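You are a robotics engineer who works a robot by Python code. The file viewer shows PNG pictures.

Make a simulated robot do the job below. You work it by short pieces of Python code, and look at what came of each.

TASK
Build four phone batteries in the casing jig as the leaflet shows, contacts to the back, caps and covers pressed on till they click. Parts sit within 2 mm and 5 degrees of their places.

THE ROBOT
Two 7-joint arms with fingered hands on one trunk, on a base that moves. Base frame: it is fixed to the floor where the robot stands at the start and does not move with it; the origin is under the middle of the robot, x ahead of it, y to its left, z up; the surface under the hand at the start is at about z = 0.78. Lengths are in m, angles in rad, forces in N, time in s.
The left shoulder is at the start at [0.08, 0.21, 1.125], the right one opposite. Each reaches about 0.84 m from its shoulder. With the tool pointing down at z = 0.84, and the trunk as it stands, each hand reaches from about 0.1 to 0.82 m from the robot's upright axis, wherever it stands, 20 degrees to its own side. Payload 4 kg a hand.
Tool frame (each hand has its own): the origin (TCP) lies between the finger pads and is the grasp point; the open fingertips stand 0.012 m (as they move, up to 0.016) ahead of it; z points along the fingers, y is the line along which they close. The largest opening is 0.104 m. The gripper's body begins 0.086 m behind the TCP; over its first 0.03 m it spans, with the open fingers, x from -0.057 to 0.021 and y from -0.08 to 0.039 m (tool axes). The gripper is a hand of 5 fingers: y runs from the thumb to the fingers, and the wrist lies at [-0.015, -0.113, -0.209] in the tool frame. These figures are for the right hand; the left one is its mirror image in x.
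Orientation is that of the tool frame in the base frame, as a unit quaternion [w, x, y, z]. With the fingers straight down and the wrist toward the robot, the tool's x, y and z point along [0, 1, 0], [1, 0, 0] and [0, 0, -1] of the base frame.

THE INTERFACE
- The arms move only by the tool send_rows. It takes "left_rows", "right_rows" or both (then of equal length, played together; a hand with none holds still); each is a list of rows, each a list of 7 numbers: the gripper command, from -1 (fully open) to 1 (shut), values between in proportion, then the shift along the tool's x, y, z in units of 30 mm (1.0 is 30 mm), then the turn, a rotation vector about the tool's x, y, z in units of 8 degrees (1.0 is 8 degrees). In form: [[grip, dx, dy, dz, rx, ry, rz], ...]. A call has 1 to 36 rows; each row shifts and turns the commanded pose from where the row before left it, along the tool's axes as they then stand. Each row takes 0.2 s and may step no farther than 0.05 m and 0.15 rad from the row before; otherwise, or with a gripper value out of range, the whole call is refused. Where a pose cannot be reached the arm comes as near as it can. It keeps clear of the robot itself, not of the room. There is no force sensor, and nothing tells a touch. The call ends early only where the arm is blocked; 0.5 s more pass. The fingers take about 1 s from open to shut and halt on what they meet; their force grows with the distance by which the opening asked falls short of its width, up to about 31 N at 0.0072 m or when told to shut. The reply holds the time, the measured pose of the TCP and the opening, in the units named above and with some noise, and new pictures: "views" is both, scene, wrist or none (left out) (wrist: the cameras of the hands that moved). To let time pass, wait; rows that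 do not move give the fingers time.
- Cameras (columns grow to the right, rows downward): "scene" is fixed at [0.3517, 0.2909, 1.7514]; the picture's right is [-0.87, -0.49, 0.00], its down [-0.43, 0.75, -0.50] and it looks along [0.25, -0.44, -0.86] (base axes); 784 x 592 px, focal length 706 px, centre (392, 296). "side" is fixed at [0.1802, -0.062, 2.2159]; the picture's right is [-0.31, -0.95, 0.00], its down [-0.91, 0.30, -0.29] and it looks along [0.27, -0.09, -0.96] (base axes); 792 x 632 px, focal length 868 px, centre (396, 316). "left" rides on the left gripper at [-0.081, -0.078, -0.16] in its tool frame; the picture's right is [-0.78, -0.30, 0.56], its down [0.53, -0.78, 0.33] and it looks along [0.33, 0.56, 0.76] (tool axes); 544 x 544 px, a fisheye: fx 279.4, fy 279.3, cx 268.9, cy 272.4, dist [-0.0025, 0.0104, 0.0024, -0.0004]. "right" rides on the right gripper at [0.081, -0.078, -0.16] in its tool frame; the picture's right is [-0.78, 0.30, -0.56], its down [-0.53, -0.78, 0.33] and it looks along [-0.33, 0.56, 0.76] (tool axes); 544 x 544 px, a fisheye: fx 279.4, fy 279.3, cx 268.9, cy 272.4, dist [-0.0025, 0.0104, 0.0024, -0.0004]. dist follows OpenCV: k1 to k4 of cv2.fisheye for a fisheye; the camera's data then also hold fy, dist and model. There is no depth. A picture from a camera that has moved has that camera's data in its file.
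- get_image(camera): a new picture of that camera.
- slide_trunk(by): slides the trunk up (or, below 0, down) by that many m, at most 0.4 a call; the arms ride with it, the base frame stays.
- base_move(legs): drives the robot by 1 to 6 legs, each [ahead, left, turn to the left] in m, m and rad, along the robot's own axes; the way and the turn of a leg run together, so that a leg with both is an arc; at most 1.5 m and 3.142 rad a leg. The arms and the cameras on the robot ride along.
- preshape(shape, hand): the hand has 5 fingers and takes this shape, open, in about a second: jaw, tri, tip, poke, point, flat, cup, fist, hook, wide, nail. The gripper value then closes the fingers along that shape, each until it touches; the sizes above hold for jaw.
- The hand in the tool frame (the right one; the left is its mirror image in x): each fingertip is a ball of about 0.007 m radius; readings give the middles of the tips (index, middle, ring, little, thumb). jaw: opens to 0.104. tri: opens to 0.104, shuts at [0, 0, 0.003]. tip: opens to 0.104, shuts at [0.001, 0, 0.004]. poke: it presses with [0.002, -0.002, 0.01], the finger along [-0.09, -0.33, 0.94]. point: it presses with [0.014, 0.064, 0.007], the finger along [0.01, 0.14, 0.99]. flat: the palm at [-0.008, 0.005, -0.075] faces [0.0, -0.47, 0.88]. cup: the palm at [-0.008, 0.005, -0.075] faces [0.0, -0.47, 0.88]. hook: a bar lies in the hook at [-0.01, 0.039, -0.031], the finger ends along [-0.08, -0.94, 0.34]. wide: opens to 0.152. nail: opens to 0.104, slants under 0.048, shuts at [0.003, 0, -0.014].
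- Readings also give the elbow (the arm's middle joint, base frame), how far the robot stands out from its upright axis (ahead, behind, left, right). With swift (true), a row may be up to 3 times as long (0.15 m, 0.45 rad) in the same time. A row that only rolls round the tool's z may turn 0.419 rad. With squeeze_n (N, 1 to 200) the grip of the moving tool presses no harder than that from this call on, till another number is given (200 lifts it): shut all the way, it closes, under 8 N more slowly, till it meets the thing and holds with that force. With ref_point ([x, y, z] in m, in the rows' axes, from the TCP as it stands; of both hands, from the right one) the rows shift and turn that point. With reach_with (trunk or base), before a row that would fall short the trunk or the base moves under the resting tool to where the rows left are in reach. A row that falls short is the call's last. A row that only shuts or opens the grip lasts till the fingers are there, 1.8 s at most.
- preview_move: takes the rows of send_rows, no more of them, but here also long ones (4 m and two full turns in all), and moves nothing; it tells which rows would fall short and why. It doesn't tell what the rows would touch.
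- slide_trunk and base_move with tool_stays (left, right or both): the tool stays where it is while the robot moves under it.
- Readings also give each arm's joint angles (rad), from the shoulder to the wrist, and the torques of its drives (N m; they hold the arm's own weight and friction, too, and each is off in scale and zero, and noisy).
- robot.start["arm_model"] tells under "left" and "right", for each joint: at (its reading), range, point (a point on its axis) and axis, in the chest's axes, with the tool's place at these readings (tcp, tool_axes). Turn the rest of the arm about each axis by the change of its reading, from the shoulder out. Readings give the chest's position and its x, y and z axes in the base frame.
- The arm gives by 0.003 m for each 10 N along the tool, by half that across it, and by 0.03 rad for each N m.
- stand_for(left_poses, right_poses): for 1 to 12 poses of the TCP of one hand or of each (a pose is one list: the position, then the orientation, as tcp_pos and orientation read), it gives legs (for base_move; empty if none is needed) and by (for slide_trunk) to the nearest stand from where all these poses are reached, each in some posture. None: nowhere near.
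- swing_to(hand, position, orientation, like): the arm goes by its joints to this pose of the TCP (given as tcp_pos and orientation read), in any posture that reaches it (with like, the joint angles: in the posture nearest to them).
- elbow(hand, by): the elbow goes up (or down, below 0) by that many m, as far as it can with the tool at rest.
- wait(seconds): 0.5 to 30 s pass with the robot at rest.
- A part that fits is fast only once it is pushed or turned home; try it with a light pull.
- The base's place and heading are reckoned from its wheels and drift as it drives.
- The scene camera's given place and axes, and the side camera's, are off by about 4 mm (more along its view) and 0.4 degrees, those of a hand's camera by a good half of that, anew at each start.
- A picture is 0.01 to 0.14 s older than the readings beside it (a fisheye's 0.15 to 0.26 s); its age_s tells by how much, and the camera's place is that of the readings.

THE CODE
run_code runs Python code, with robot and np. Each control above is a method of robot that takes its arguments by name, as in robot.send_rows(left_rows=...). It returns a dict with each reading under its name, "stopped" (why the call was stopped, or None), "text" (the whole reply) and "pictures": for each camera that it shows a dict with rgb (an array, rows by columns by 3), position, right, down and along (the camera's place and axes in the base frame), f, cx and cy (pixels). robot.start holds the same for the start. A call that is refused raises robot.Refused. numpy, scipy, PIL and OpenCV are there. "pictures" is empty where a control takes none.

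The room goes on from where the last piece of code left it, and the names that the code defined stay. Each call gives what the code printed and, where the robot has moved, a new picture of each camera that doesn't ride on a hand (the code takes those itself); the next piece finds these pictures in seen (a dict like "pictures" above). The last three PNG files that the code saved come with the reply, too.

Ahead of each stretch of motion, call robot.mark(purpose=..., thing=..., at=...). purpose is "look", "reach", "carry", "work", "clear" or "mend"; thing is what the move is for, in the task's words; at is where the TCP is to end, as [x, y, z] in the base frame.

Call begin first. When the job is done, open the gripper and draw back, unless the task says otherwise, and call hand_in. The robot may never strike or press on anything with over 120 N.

Request:
begin()

```text
The code runs in /workdir/runs/start0.
time: 0.0
left_tcp_pos: [0.5513, 0.0761, 1.0647]
left_orientation: [-0.001, 0.707, 0.707, 0.0]
left_gripper_width: 0.1036
left_shape: jaw
left_fingertips: [[-0.0056, 0.0582, 0.0032], [0.0108, 0.0591, 0.004], [0.0279, 0.0603, -0.0002], [0.0431, 0.0578, -0.0184], [-0.0001, -0.0591, 0.0014]]
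left_joint angles: [-0.543, 1.215, 0.297, 1.541, -0.539, -2.016, -0.07]
left_joint torques: [-0.32, 14.62, -2.35, 0.6, 0.03, 0.79, 0.09]
left_elbow: [0.3123, 0.0625, 1.0053]
right_tcp_pos: [0.4868, -0.314, 1.0816]
right_orientation: [-0.001, 0.707, 0.707, 0.0]
right_gripper_width: 0.1034
right_shape: jaw
right_fingertips: [[0.0053, 0.0578, 0.0029], [-0.0121, 0.0588, 0.0038], [-0.0271, 0.0589, -0.0008], [-0.0431, 0.0572, -0.0188], [-0.0003, -0.059, 0.0016]]
right_joint angles: [0.853, 1.321, -0.552, 1.74, 0.962, -2.014, 0.346]
right_joint torques: [-0.2, 12.05, 3.94, 1.2, -0.28, 0.85, -0.01]
right_elbow: [0.2569, -0.4325, 1.0314]
trunk travel left (down, up): [-0.5, 0.34]
robot x, y, heading: [-0.0008, 0.0006, -0.0]
stands out: [0.627, 0.27, 0.297, 0.508]
chest position: [0.0037, -0.0017, 1.1256]
chest axes: [[1.0, 0.0, -0.0029], [0.0, 1.0, 0.0012], [0.0029, -0.0012, 1.0]]
at 0 s; pictures: scene, side
```

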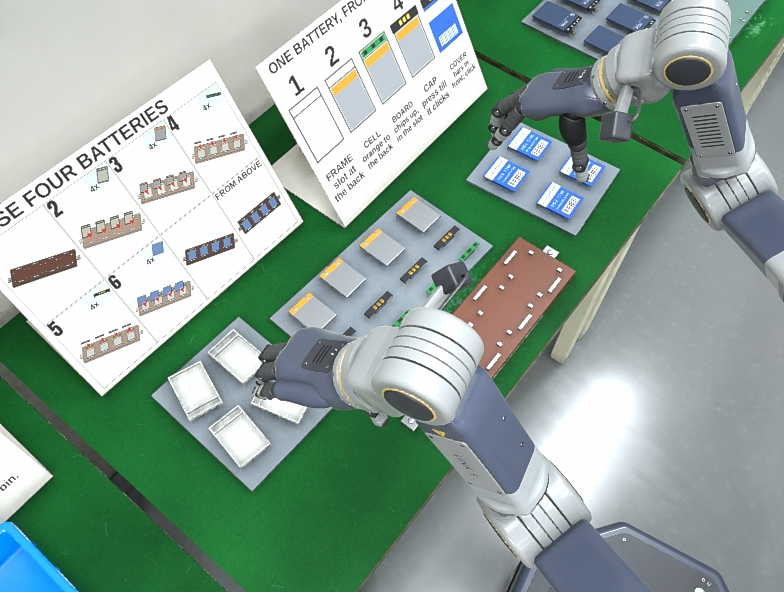

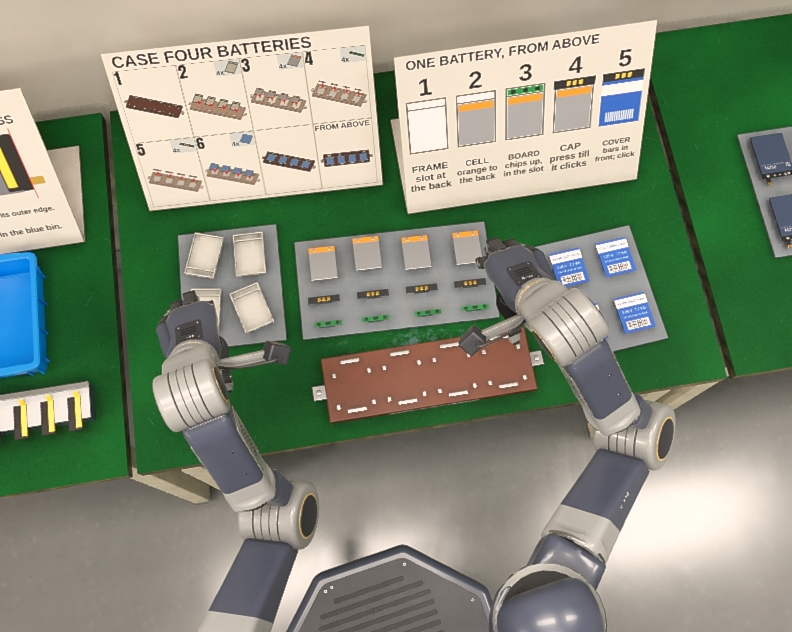

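```python
import numpy as np, cv2, json
from PIL import Image
S=robot.start
print(S.keys())
for k,p in S['pictures'].items():
    print(k,{a:b for a,b in p.items() if a!='rgb'})
def save(name,rgb,box=None,s=1):
    im=Image.fromarray(rgb)
    if box: im=im.crop(box)
    if s!=1: im=im.resize((int(im.width*s),int(im.height*s)),Image.LANCZOS)
    im.save(name)
L=robot.get_image(camera='left'); R=robot.get_image(camera='right')
print(L.keys())
print({a:b for a,b in L['pictures']['left'].items() if a!='rgb'})
save('l.png',L['pictures']['left']['rgb'],s=2);save('r.png',R['pictures']['right']['rgb'],s=2)
save('a.png',S['pictures']['side']['rgb'],(90,10,680,230),2.6)
print(S['arm_model'])
```

```text
dict_keys(['stopped', 'text', 'time', 'left_tcp_pos', 'left_orientation', 'left_gripper_width', 'left_shape', 'left_fingertips', 'left_joint angles', 'left_joint torques', 'left_elbow', 'right_tcp_pos', 'right_orientation', 'right_gripper_width', 'right_shape', 'right_fingertips', 'right_joint angles', 'right_joint torques', 'right_elbow', 'trunk travel left (down, up)', 'robot x, y, heading', 'stands out', 'chest position', 'chest axes', 'pictures', 'arm_model'])
scene {'position': array([0.3517, 0.2909, 1.7514]), 'right': array([-0.8696, -0.4937,  0.    ]), 'down': array([-0.4265,  0.7513, -0.5036]), 'along': array([ 0.2486, -0.438 , -0.8639]), 'f': 706.5, 'cx': 392.0, 'cy': 296.0, 'age_s': 0.071}
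right {'position': array([ 0.411 , -0.2326,  1.2421]), 'right': array([ 0.2959, -0.7765,  0.5561]), 'down': array([-0.7773, -0.5342, -0.3323]), 'along': array([ 0.5551, -0.334 , -0.7617]), 'f': 279.4, 'cx': 268.9, 'cy': 272.4, 'fy': 279.3, 'dist': array([-0.0025,  0.0104,  0.0024, -0.0004]), 'model': 'fisheye', 'age_s': 0.199}
left {'position': array([ 0.474 , -0.0066,  1.2251]), 'right': array([-0.2972, -0.7748, -0.558 ]), 'down': array([-0.7772,  0.5357, -0.3299]), 'along': array([ 0.5546,  0.3357, -0.7614]), 'f': 279.4, 'cx': 268.9, 'cy': 272.4, 'fy': 279.3, 'dist': array([-0.0025,  0.0104,  0.0024, -0.0004]), 'model': 'fisheye', 'age_s': 0.228}
side {'position': array([ 0.1802, -0.062 ,  2.2159]), 'right': array([-0.3129, -0.9498,  0.    ]), 'down': array([-0.9097,  0.2997, -0.2874]), 'along': array([ 0.273 , -0.0899, -0.9578]), 'f': 868.2, 'cx': 396.0, 'cy': 316.0, 'age_s': 0.12}
dict_keys(['stopped', 'text', 'taken', 'pictures'])
{'position': array([ 0.474 , -0.0066,  1.2251]), 'right': array([-0.2972, -0.7748, -0.558 ]), 'down': array([-0.7772,  0.5357, -0.3299]), 'along': array([ 0.5546,  0.3357, -0.7614]), 'f': 279.4, 'cx': 268.9, 'cy': 272.4, 'fy': 279.3, 'dist': array([-0.0025,  0.0104,  0.0024, -0.0004]), 'model': 'fisheye', 'age_s': 0.228}
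{'left': {'at': [-0.5435, 1.21527, 0.29601, 1.5413, -0.53983, -2.01533, -0.07051], 'range': [[-1.8675, 1.8675], [-1.15192, 2.16421], [-2.56563, 2.56563], [0.03491, 2.56563], [-2.86234, 2.86234], [-2.00713, 2.00713], [-3.00197, 3.00197]], 'point': [[0.0766, 0.2115, 0.0701], [0.0768, 0.2114, 0.0001], [0.1491, 0.1677, -0.031], [0.3092, 0.0643, -0.1214], [0.3372, 0.0802, -0.0288], [0.4303, 0.0933, 0.1522], [0.4727, 0.0933, 0.0965]], 'axis': [[-0.0029, 0.0012, 1.0], [-0.5171, -0.8559, -0.0004], [-0.8034, 0.4852, 0.3451], [-0.4084, -0.8709, 0.2735], [-0.4567, -0.0644, -0.8873], [0.0559, -0.9975, 0.0437], [-0.6052, 0.001, 0.7961]], 'slides': [False, False, False, False, False, False, False], 'tcp': [0.5447, 0.0781, -0.0566], 'tool_axes': [[0.0002, 1.0, -0.0011], [1.0, -0.0002, 0.0042], [0.0042, -0.0011, -1.0]]}, 'right': {'at': [0.85382, 1.32069, -0.55152, 1.73992, 0.96168, -2.01481, 0.3454], 'range': [[-1.8675, 1.8675], [-1.15192, 2.16421], [-2.56563, 2.56563], [0.03491, 2.56563], [-2.86234, 2.86234], [-2.00713, 2.00713], [-3.00197, 3.00197]], 'point': [[0.0766, -0.2085, 0.0706], [0.0768, -0.2086, 0.0006], [0.1342, -0.2744, -0.0215], [0.2574, -0.4315, -0.0894], [0.283, -0.3883, -0.0052], [0.3679, -0.3257, 0.1694], [0.4103, -0.3258, 0.1137]], 'axis': [[0.0029, -0.0012, -1.0], [-0.7537, -0.6572, -0.0013], [0.6374, -0.7306, -0.2448], [-0.5582, -0.6569, 0.5069], [0.4162, 0.3068, 0.8559], [0.2692, -0.9407, 0.2063], [0.6055, -0.0012, -0.7959]], 'slides': [False, False, False, False, False, False, False], 'tcp': [0.4824, -0.311, -0.0393], 'tool_axes': [[0.0003, 1.0, -0.0013], [1.0, -0.0003, 0.0046], [0.0046, -0.0013, -1.0]]}}
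at 0 s; pictures: l.png, r.png, a.png
```

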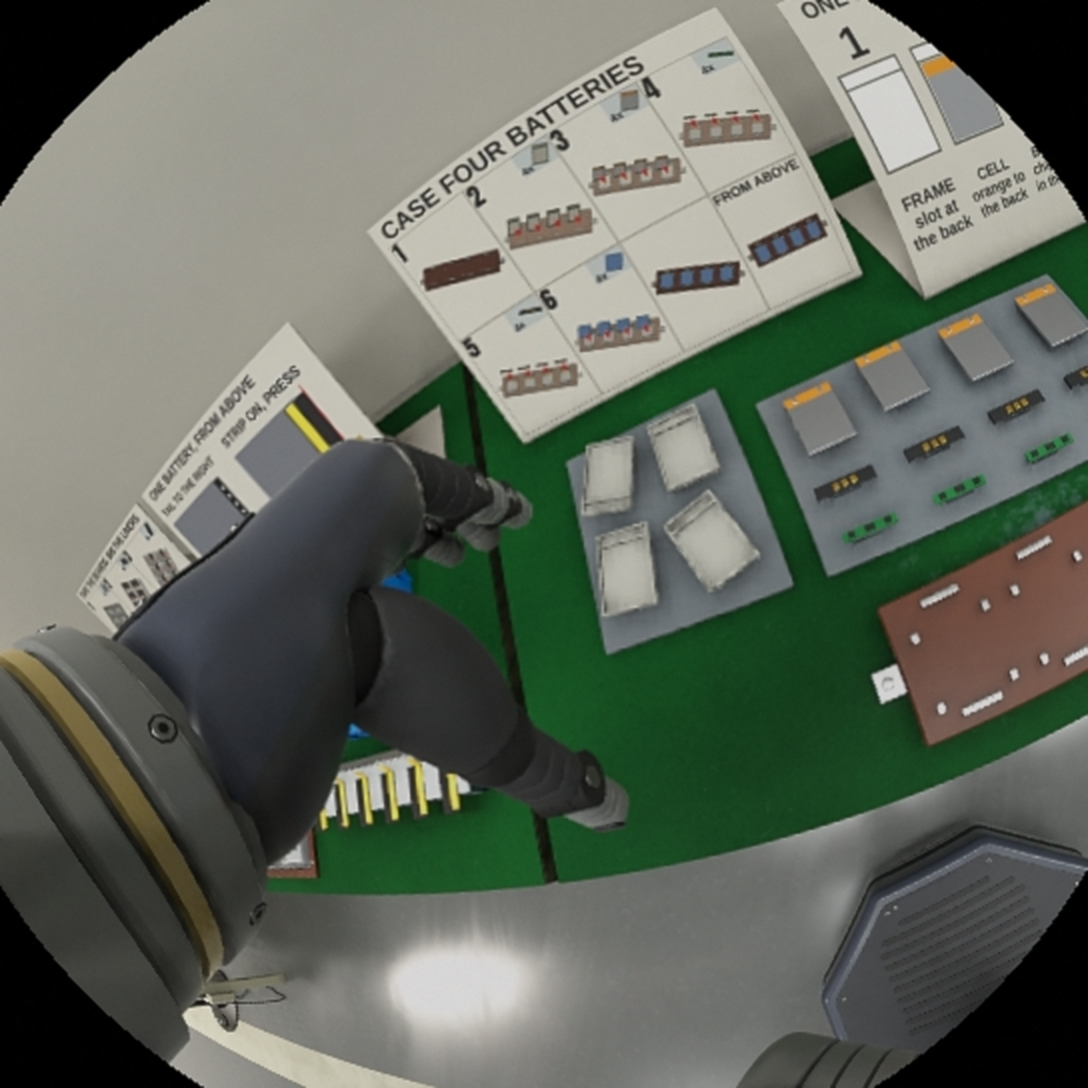

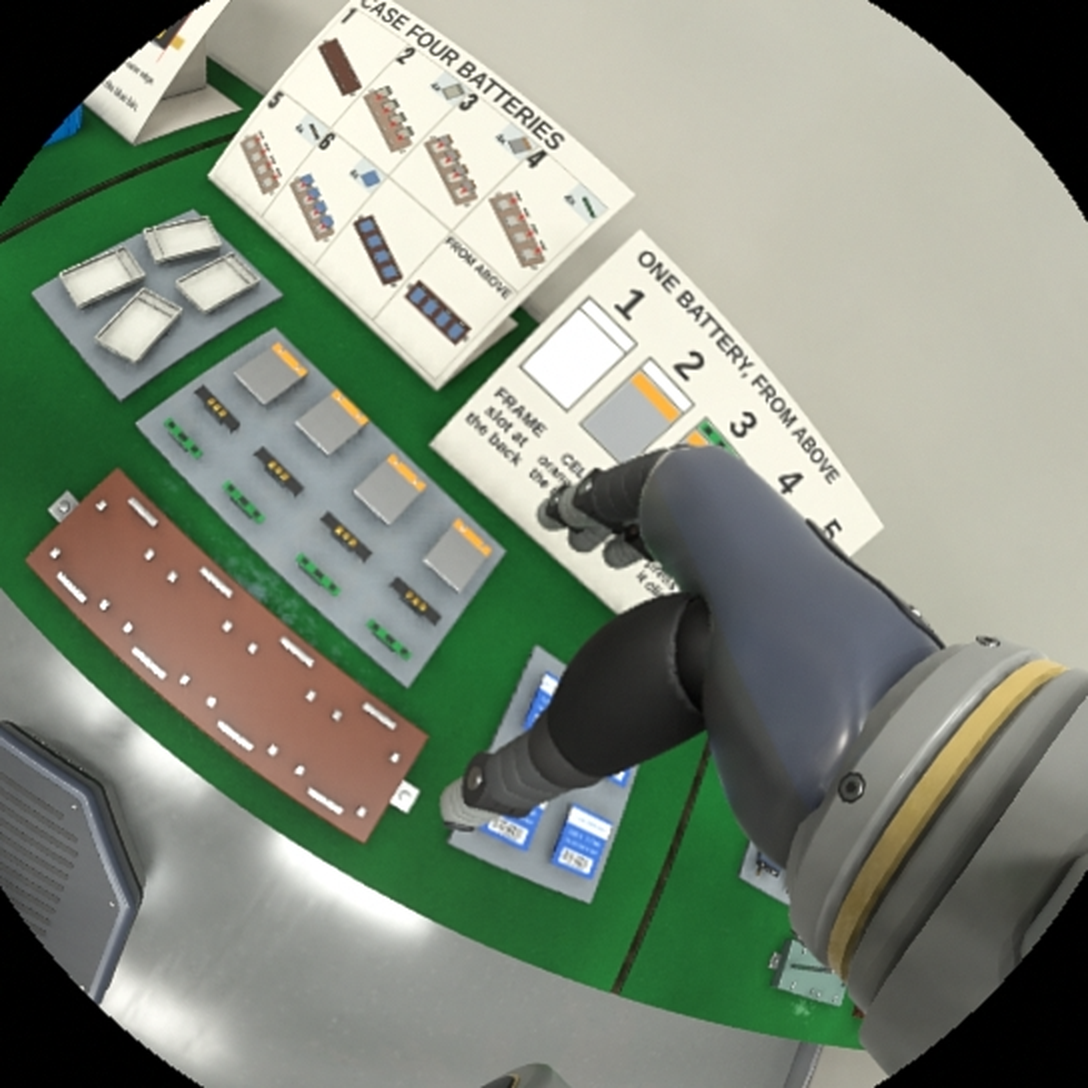

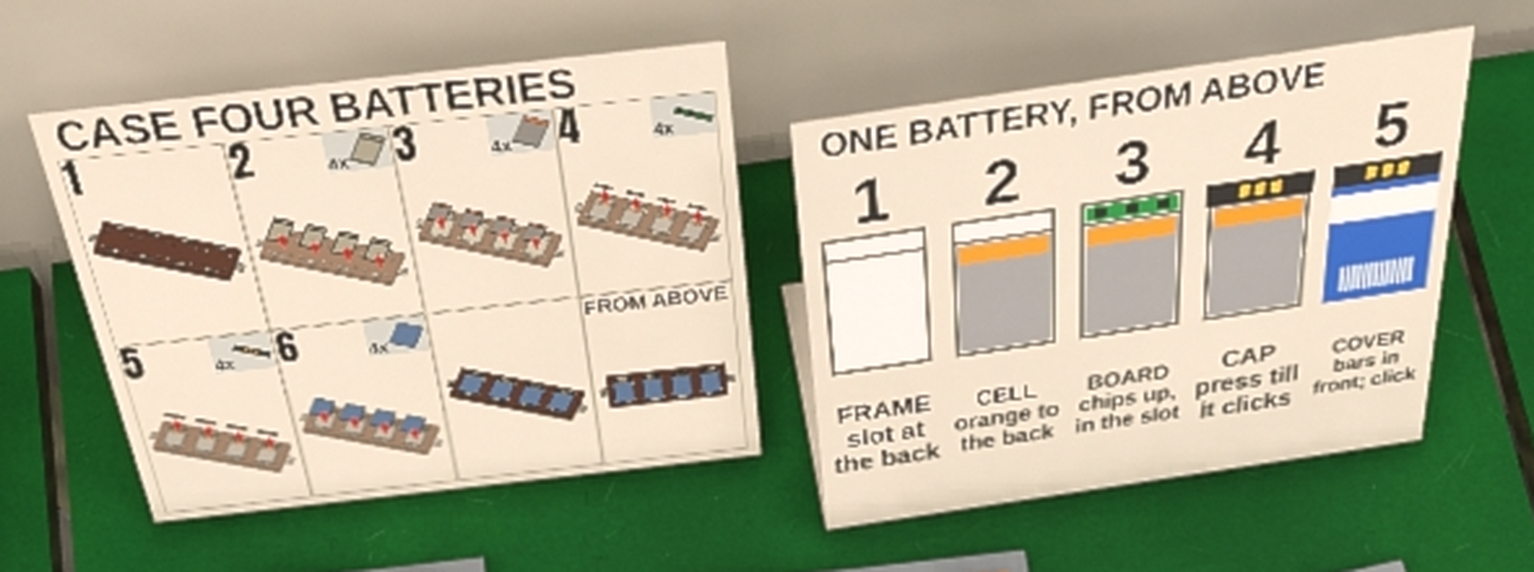

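```python
from scipy.spatial.transform import Rotation as Rot
def grab(cam,n=6):
    ps=[robot.get_image(camera=cam)['pictures'][cam] for i in range(n)]
    p=dict(ps[-1]); p['rgb']=np.clip(np.mean([q['rgb'].astype(np.float32) for q in ps],0)+.5,0,255).astype(np.uint8)
    for k in ('position','right','down','along'): p[k]=np.mean([q[k] for q in ps],0)
    return p
def camR(p):
    M=np.array([p['right'],p['down'],p['along']],float)
    u,s,vt=np.linalg.svd(M); return u@vt
def proj(p,X):
    X=np.asarray(X,float); c=(X-p['position'])@camR(p).T
    if p.get('model')=='fisheye':
        r=np.hypot(c[...,0],c[...,1]); th=np.arctan2(r,c[...,2]); k=p['dist']
        d=th*(1+k[0]*th**2+k[1]*th**4+k[2]*th**6+k[3]*th**8)/np.maximum(r,1e-12)
        return np.stack([p['cx']+p['f']*c[...,0]*d,p['cy']+p['fy']*c[...,1]*d],-1)
    return np.stack([p['cx']+p['f']*c[...,0]/c[...,2],p['cy']+p['f']*c[...,1]/c[...,2]],-1)
def ray(p,uv):
    uv=np.asarray(uv,float)
    x=(uv[...,0]-p['cx'])/p['f']; y=(uv[...,1]-p['cy'])/p.get('fy',p['f'])
    if p.get('model')=='fisheye':
        d=np.hypot(x,y); th=d.copy(); k=p['dist']
        for i in range(20): th=d/(1+k[0]*th**2+k[1]*th**4+k[2]*th**6+k[3]*th**8)
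        s=np.sin(th)/np.maximum(d,1e-12); c=np.stack([x*s,y*s,np.cos(th)],-1)
    else:
        c=np.stack([x,y,np.ones_like(x)],-1); c/=np.linalg.norm(c,axis=-1,keepdims=True)
    return c@camR(p)
def onz(p,uv,z):
    d=ray(p,uv); t=(z-p['position'][2])/d[...,2]
    return p['position']+d*np.asarray(t)[...,None]
def tri(*pairs):
    A=np.zeros((3,3));b=np.zeros(3)
    for p,uv in pairs:
        d=ray(p,uv);M=np.eye(3)-np.outer(d,d);A+=M;b+=M@p['position']
    X=np.linalg.solve(A,b)
    return X,[np.round(proj(p,X)-uv,1) for p,uv in pairs]
def ortho(p,z,x0,x1,y0,y1,res=0.0004):
    xs=np.arange(x1,x0,-res); ys=np.arange(y1,y0,-res)
    X=np.stack([*np.meshgrid(xs,ys,indexing='ij'),np.full((len(xs),len(ys)),z)],-1)
    uv=proj(p,X).astype(np.float32)
    return cv2.remap(p['rgb'],uv[...,0],uv[...,1],cv2.INTER_CUBIC)
P0={c:grab(c,10) for c in ('scene','side','left','right')}
save('a.png',P0['side']['rgb'],(160,200,680,440),3)
save('b.png',P0['scene']['rgb'],(140,110,640,500),3)
save('c.png',P0['right']['rgb'],(0,90,330,460),4)
```

```text
at 0 s; pictures: a.png, b.png, c.png
```

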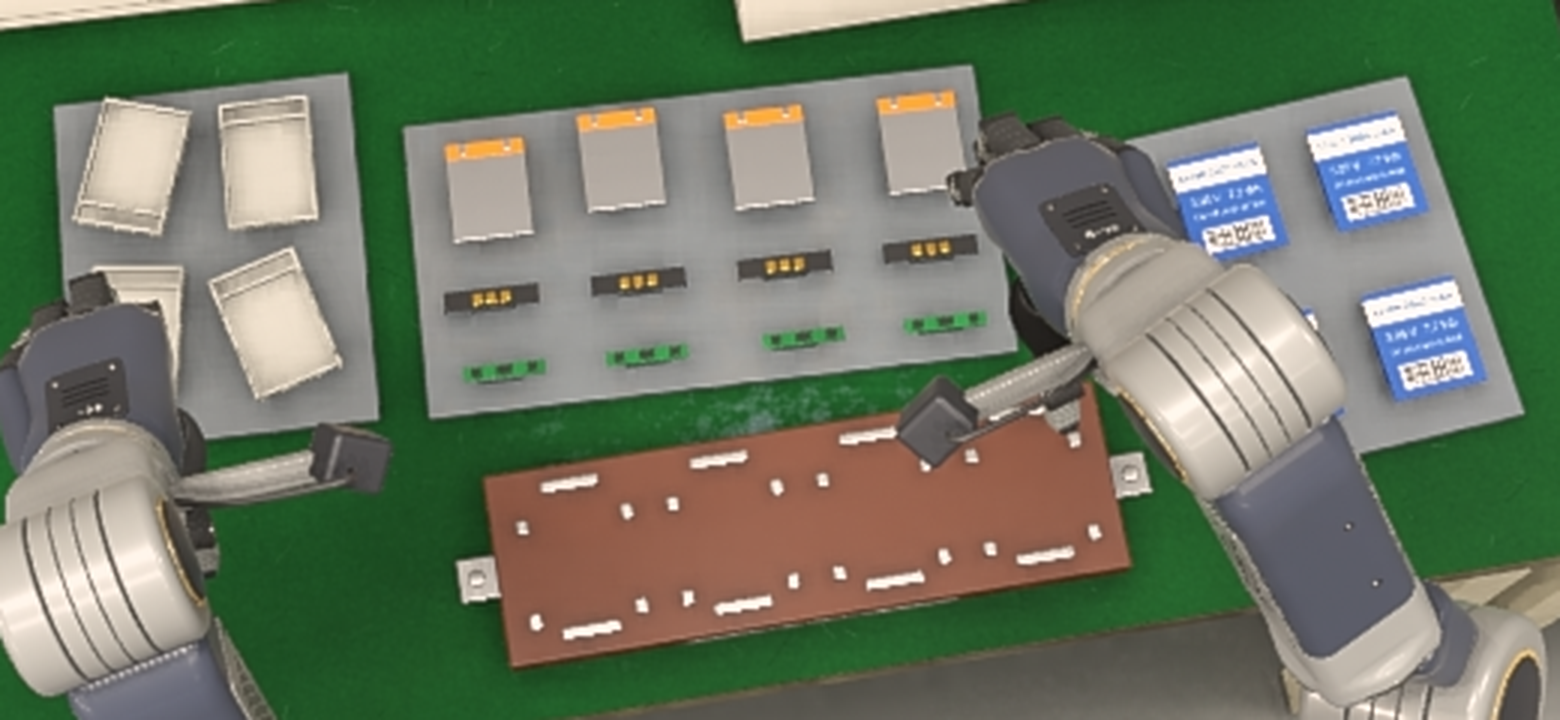

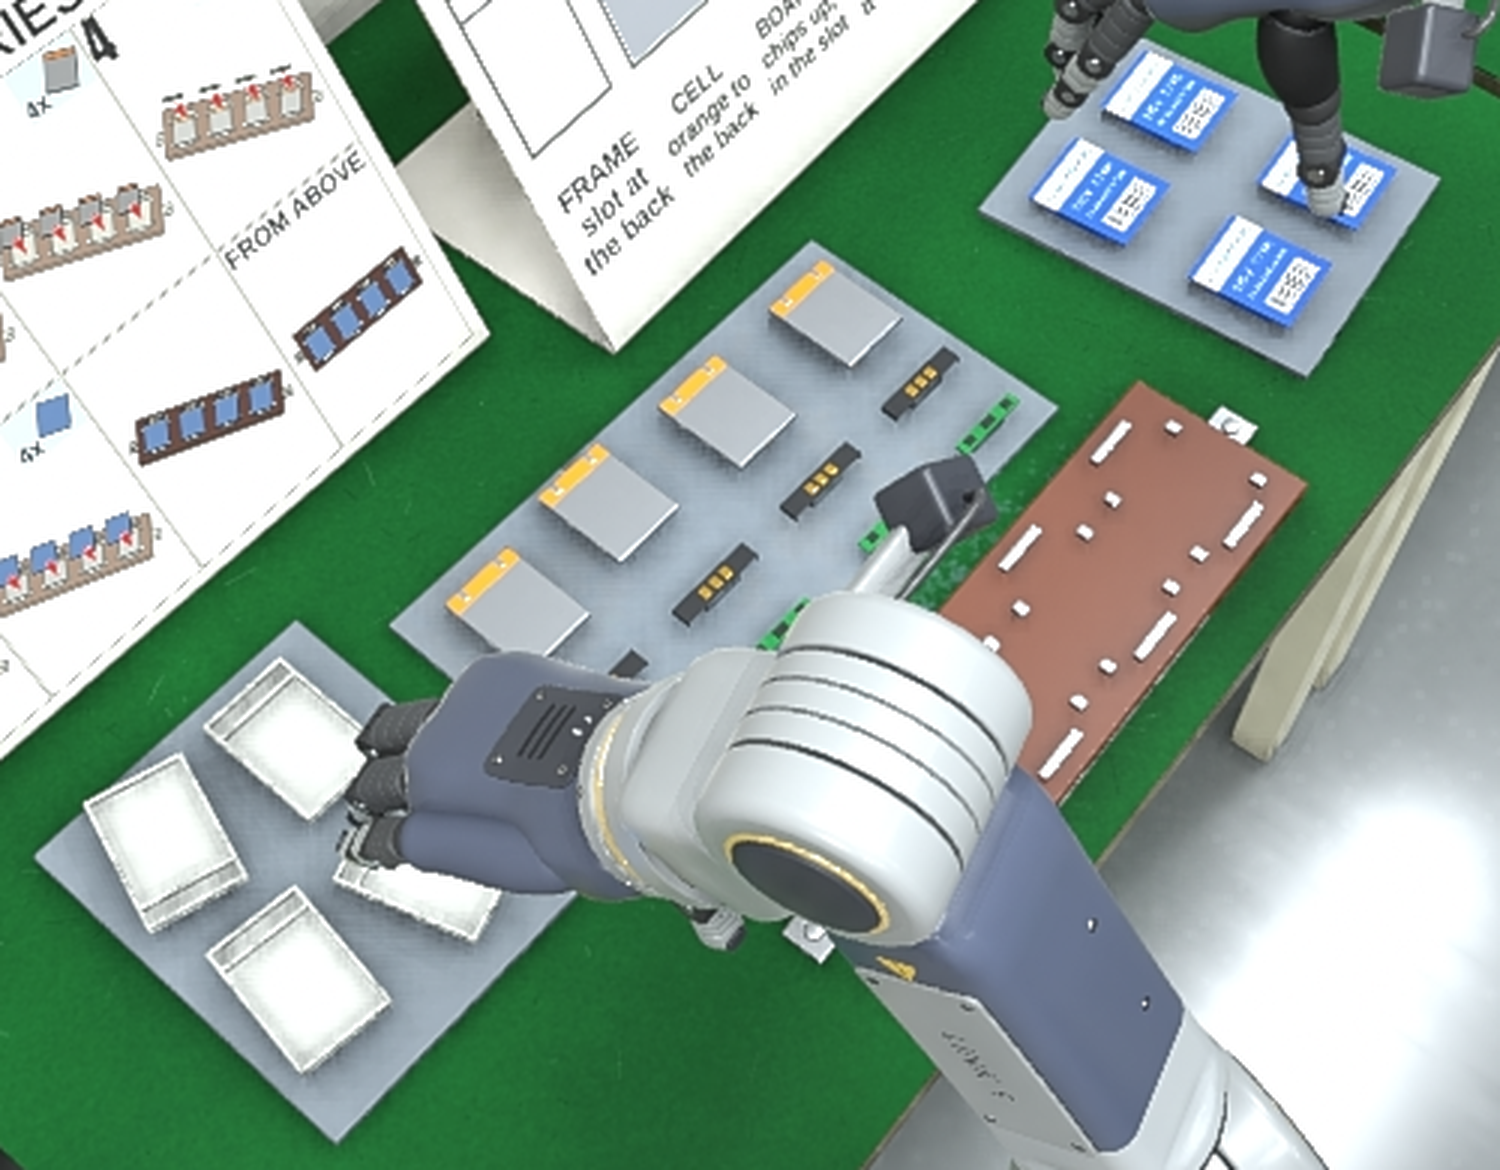

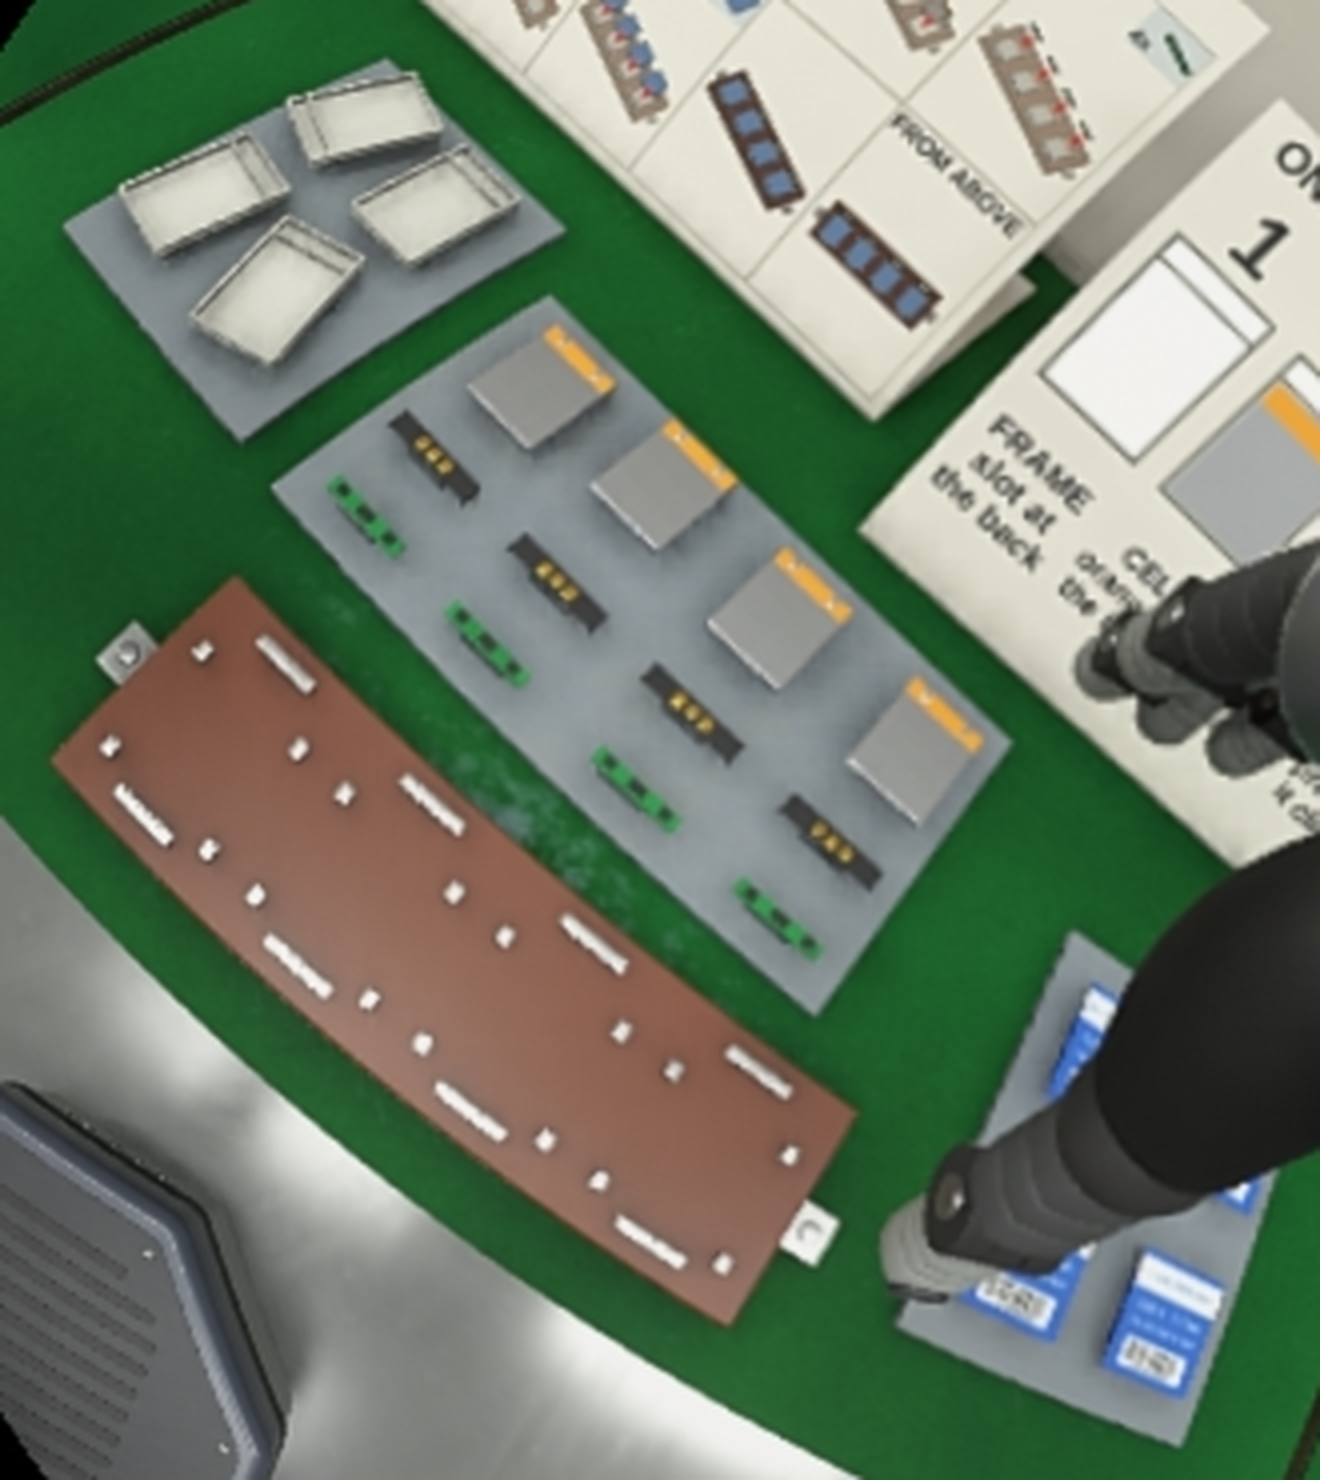

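```python
def A(u,v): return np.array([160+(u+.5)/3-.5,200+(v+.5)/3-.5])
def B(u,v): return np.array([140+(u+.5)/3-.5,110+(v+.5)/3-.5])
def C(u,v): return np.array([0+(u+.5)/4-.5,90+(v+.5)/4-.5])
sd,sc,rt,lf=P0['side'],P0['scene'],P0['right'],P0['left']
pts={'mat BL':[(sd,A(404,127)),(sc,B(390,626)),(rt,C(550,295))],
'mat BR':[(sd,A(972,65)),(sc,B(812,240)),(rt,C(1012,742))],
'mat FR':[(sd,A(1018,350)),(sc,B(1058,408)),(rt,C(816,1016))],
'jig FR':[(sd,A(1131,566)),(sc,B(1307,486)),(rt,C(730,1328))],
'peg':[(sd,A(1094,532)),(sc,B(1258,480)),(rt,C(723,1264))],
'cell4 FL':[(sd,A(889,192)),(sc,B(850,364)),(rt,C(848,760))],
'cell1 FL':[(sd,A(455,240)),(rt,C(468,388))],
'cell2 FL':[(sd,A(588,209)),(sc,B(620,558)),(rt,C(592,486))],
'cap4':[(sd,A(930,248)),(sc,B(922,383)),(rt,C(831,843))],
'cap2':[(sd,A(638,281)),(sc,B(716,583)),(rt,C(557,583))],
'brd4':[(sd,A(945,321)),(sc,B(988,422)),(rt,C(778,918))],
'frameBL':[(sd,A(219,103)),(sc,B(205,725)),(rt,C(465,143))],
'cov':[(sd,A(1396,401)),(sc,B(1357,228)),(rt,C(1106,1362))],
}
for k,v in pts.items():
    X,e=tri(*v); print(k,X.round(4),e)
ims=[ortho(P0[c],0.79,0.3,0.72,-0.55,0.22,0.0005) for c in ('side','right','left')]
for n,i in zip('abc',ims): save(n+'.png',i)
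```

```text
mat BL [ 0.7747 -0.0699  0.7893] [array([ 0.3, -1.6]), array([-0.2, -1. ]), array([-1.9,  0.8])]
mat BR [ 0.7049 -0.3962  0.7946] [array([-0.9, -1. ]), array([ 0.3, -1.2]), array([-1.1,  1.1])]
mat FR [ 0.5343 -0.3641  0.7871] [array([-0.5, -1.5]), array([-0.6, -0.8]), array([-1.4,  2. ])]
jig FR [ 0.3961 -0.3825  0.7864] [array([ 0.5, -1.8]), array([-1.2,  0.2]), array([-1.3,  2. ])]
peg [ 0.4197 -0.3673  0.7949] [array([ 0.1, -1.8]), array([-1. ,  0.2]), array([-1.1,  2.2])]
cell4 FL [ 0.6415 -0.3229  0.8048] [array([-0.1, -1.1]), array([ 0.1, -0.9]), array([-1.5,  0.8])]
cell1 FL [ 0.6937 -0.0787  0.8015] [array([ 0.6, -1.8]), array([-1.6,  0.5])]
cell2 FL [ 0.6873 -0.1564  0.8024] [array([ 0.4, -1.6]), array([-0. , -0.5]), array([-1.8,  0.7])]
cap4 [ 0.6034 -0.3341  0.8007] [array([-0.5, -1. ]), array([-0.3, -1.2]), array([-1.4,  1.5])]
cap2 [ 0.6384 -0.1705  0.7976] [array([ 0.2, -1.6]), array([-0.2, -0.7]), array([-1.9,  1. ])]
brd4 [ 0.5599 -0.3273  0.8022] [array([-0.6, -1.6]), array([-0.2, -0.8]), array([-1.5,  1.9])]
frameBL [0.8159 0.0278 0.8046] [array([ 0.7, -1.4]), array([-0.5, -0.6]), array([-1.7,  0.5])]
cov [ 0.4384 -0.5572  0.7932] [array([-0.1, -2.3]), array([-1.3, -0.5]), array([-1.6,  2.7])]
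at 0 s; pictures: a.png, b.png, c.png
```

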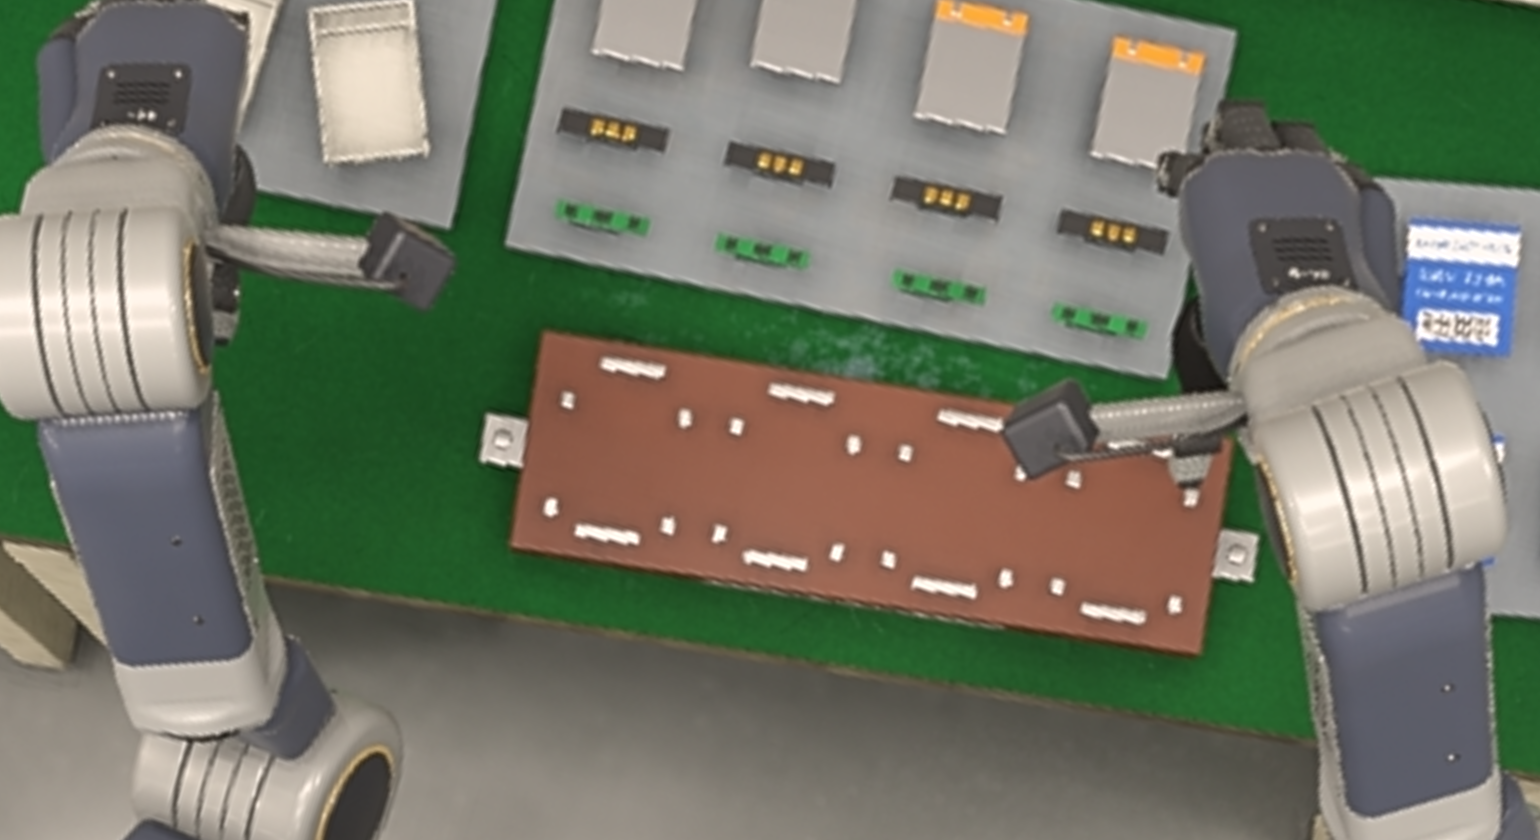

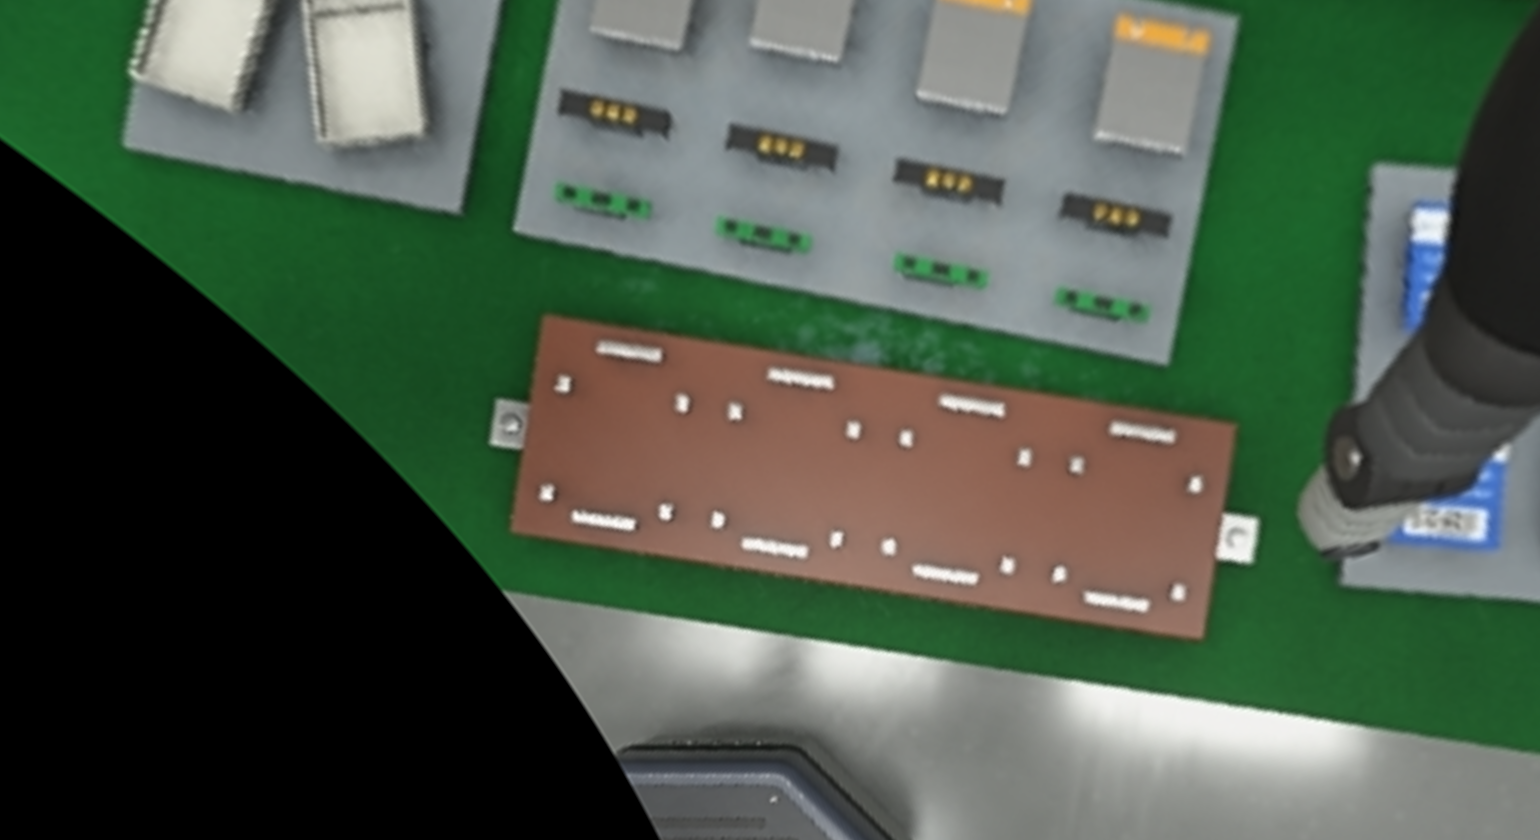

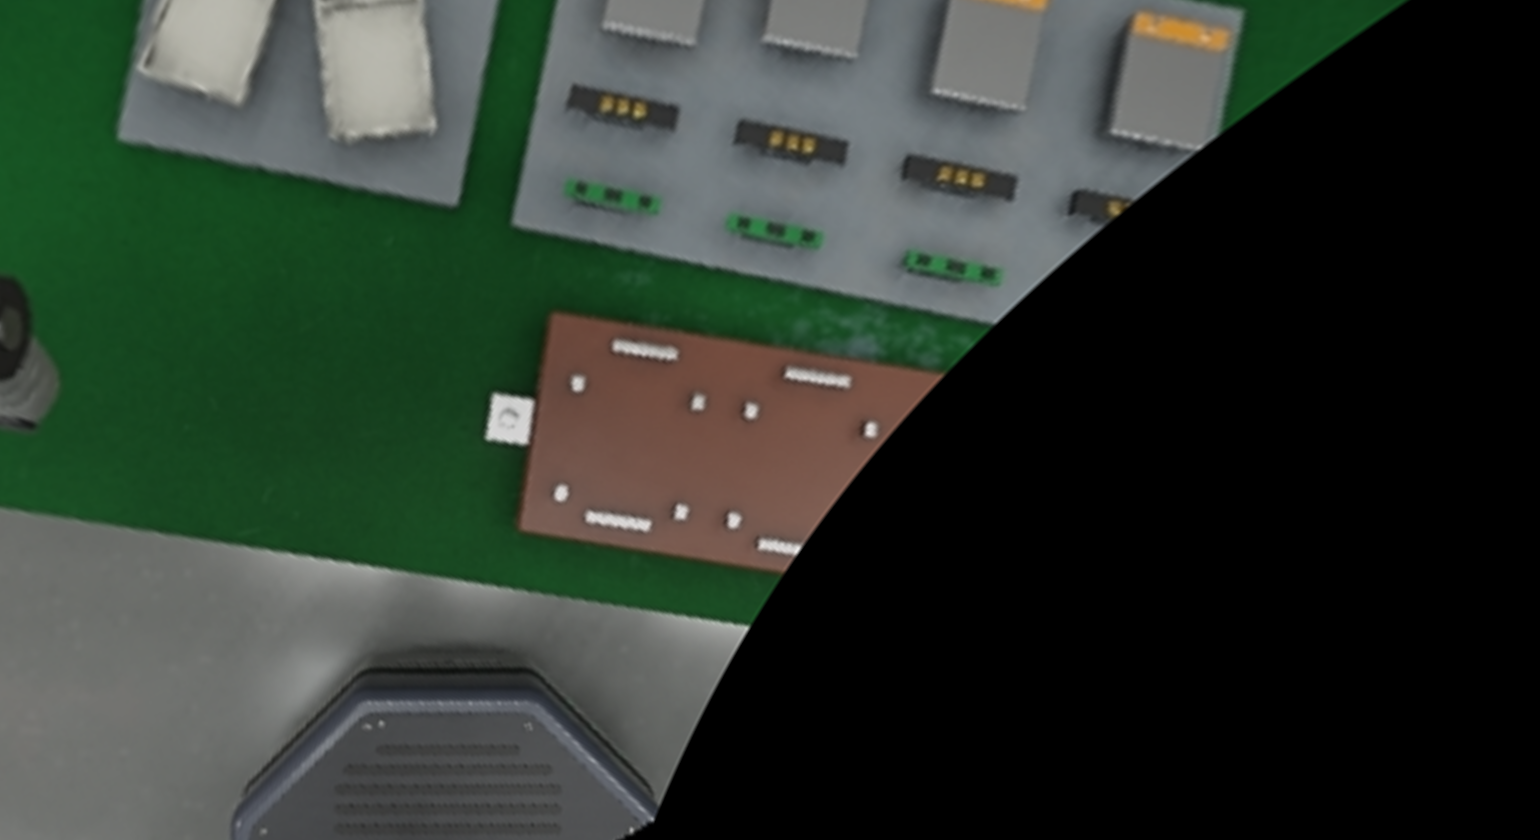

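```python
def Lp(u,v): return np.array([(u+.5)/2-.5,(v+.5)/2-.5])
lp={'A TR':[(sd,(368,26)),(sc,(209,59)),(rt,Lp(635,193)),(lf,Lp(717,8))],
'A BR':[(sd,(383,185)),(sc,(303,221)),(rt,Lp(437,390)),(lf,Lp(862,273))],
'A BL':[(sd,(150,210)),(sc,(103,395)),(rt,Lp(208,177)),(lf,Lp(527,442))],
'B TL':[(sd,(394,57)),(sc,(255,65)),(rt,Lp(641,230)),(lf,Lp(778,3))],
'B BL':[(sd,(408,213)),(sc,(344,227)),(rt,Lp(430,444)),(lf,Lp(925,298))],
'B TR':[(sd,(657,20)),(rt,Lp(884,525))]}
LP={}
for k,v in lp.items():
    X,e=tri(*[(p,np.array(uv,float)) for p,uv in v]); LP[k]=X; print(k,X.round(4),e)
save('a.png',P0['left']['rgb'],(275,185,410,335),8)
save('b.png',P0['scene']['rgb'],(150,310,320,495),7)
save('c.png',P0['left']['rgb'],(370,130,544,300),7)
import inspect
print([m for m in dir(robot) if not m.startswith('_')])
```

```text
A TR [ 0.9748 -0.2776  1.05  ] [array([-0.1, -0.3]), array([ 0.3, -0.6]), array([-0.6, -0.1]), array([0.2, 0.1])]
A BR [ 0.8285 -0.2492  0.7967] [array([-1. , -2.1]), array([ 0.4, -1.9]), array([-1.2, -0.5]), array([1.8, 1.8])]
A BL [0.9146 0.1547 0.7897] [array([ 1.5, -2.4]), array([-0.5, -1.7]), array([-0.9, -0.2]), array([-0. ,  2.4])]
B TL [ 0.9102 -0.2997  1.0496] [array([ 0.3, -0.7]), array([ 0.4, -0.2]), array([-0.3, -1. ]), array([0.8, 0.8])]
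B BL [ 0.7645 -0.2751  0.7929] [array([-1., -2.]), array([ 0.3, -2.1]), array([-1.2, -0.1]), array([1.4, 1.9])]
B TR [ 0.8463 -0.7083  1.049 ] [array([-1.7, -0.9]), array([0.4, 1.3])]
['Refused', 'start']
at 0 s; pictures: a.png, b.png, c.png
```

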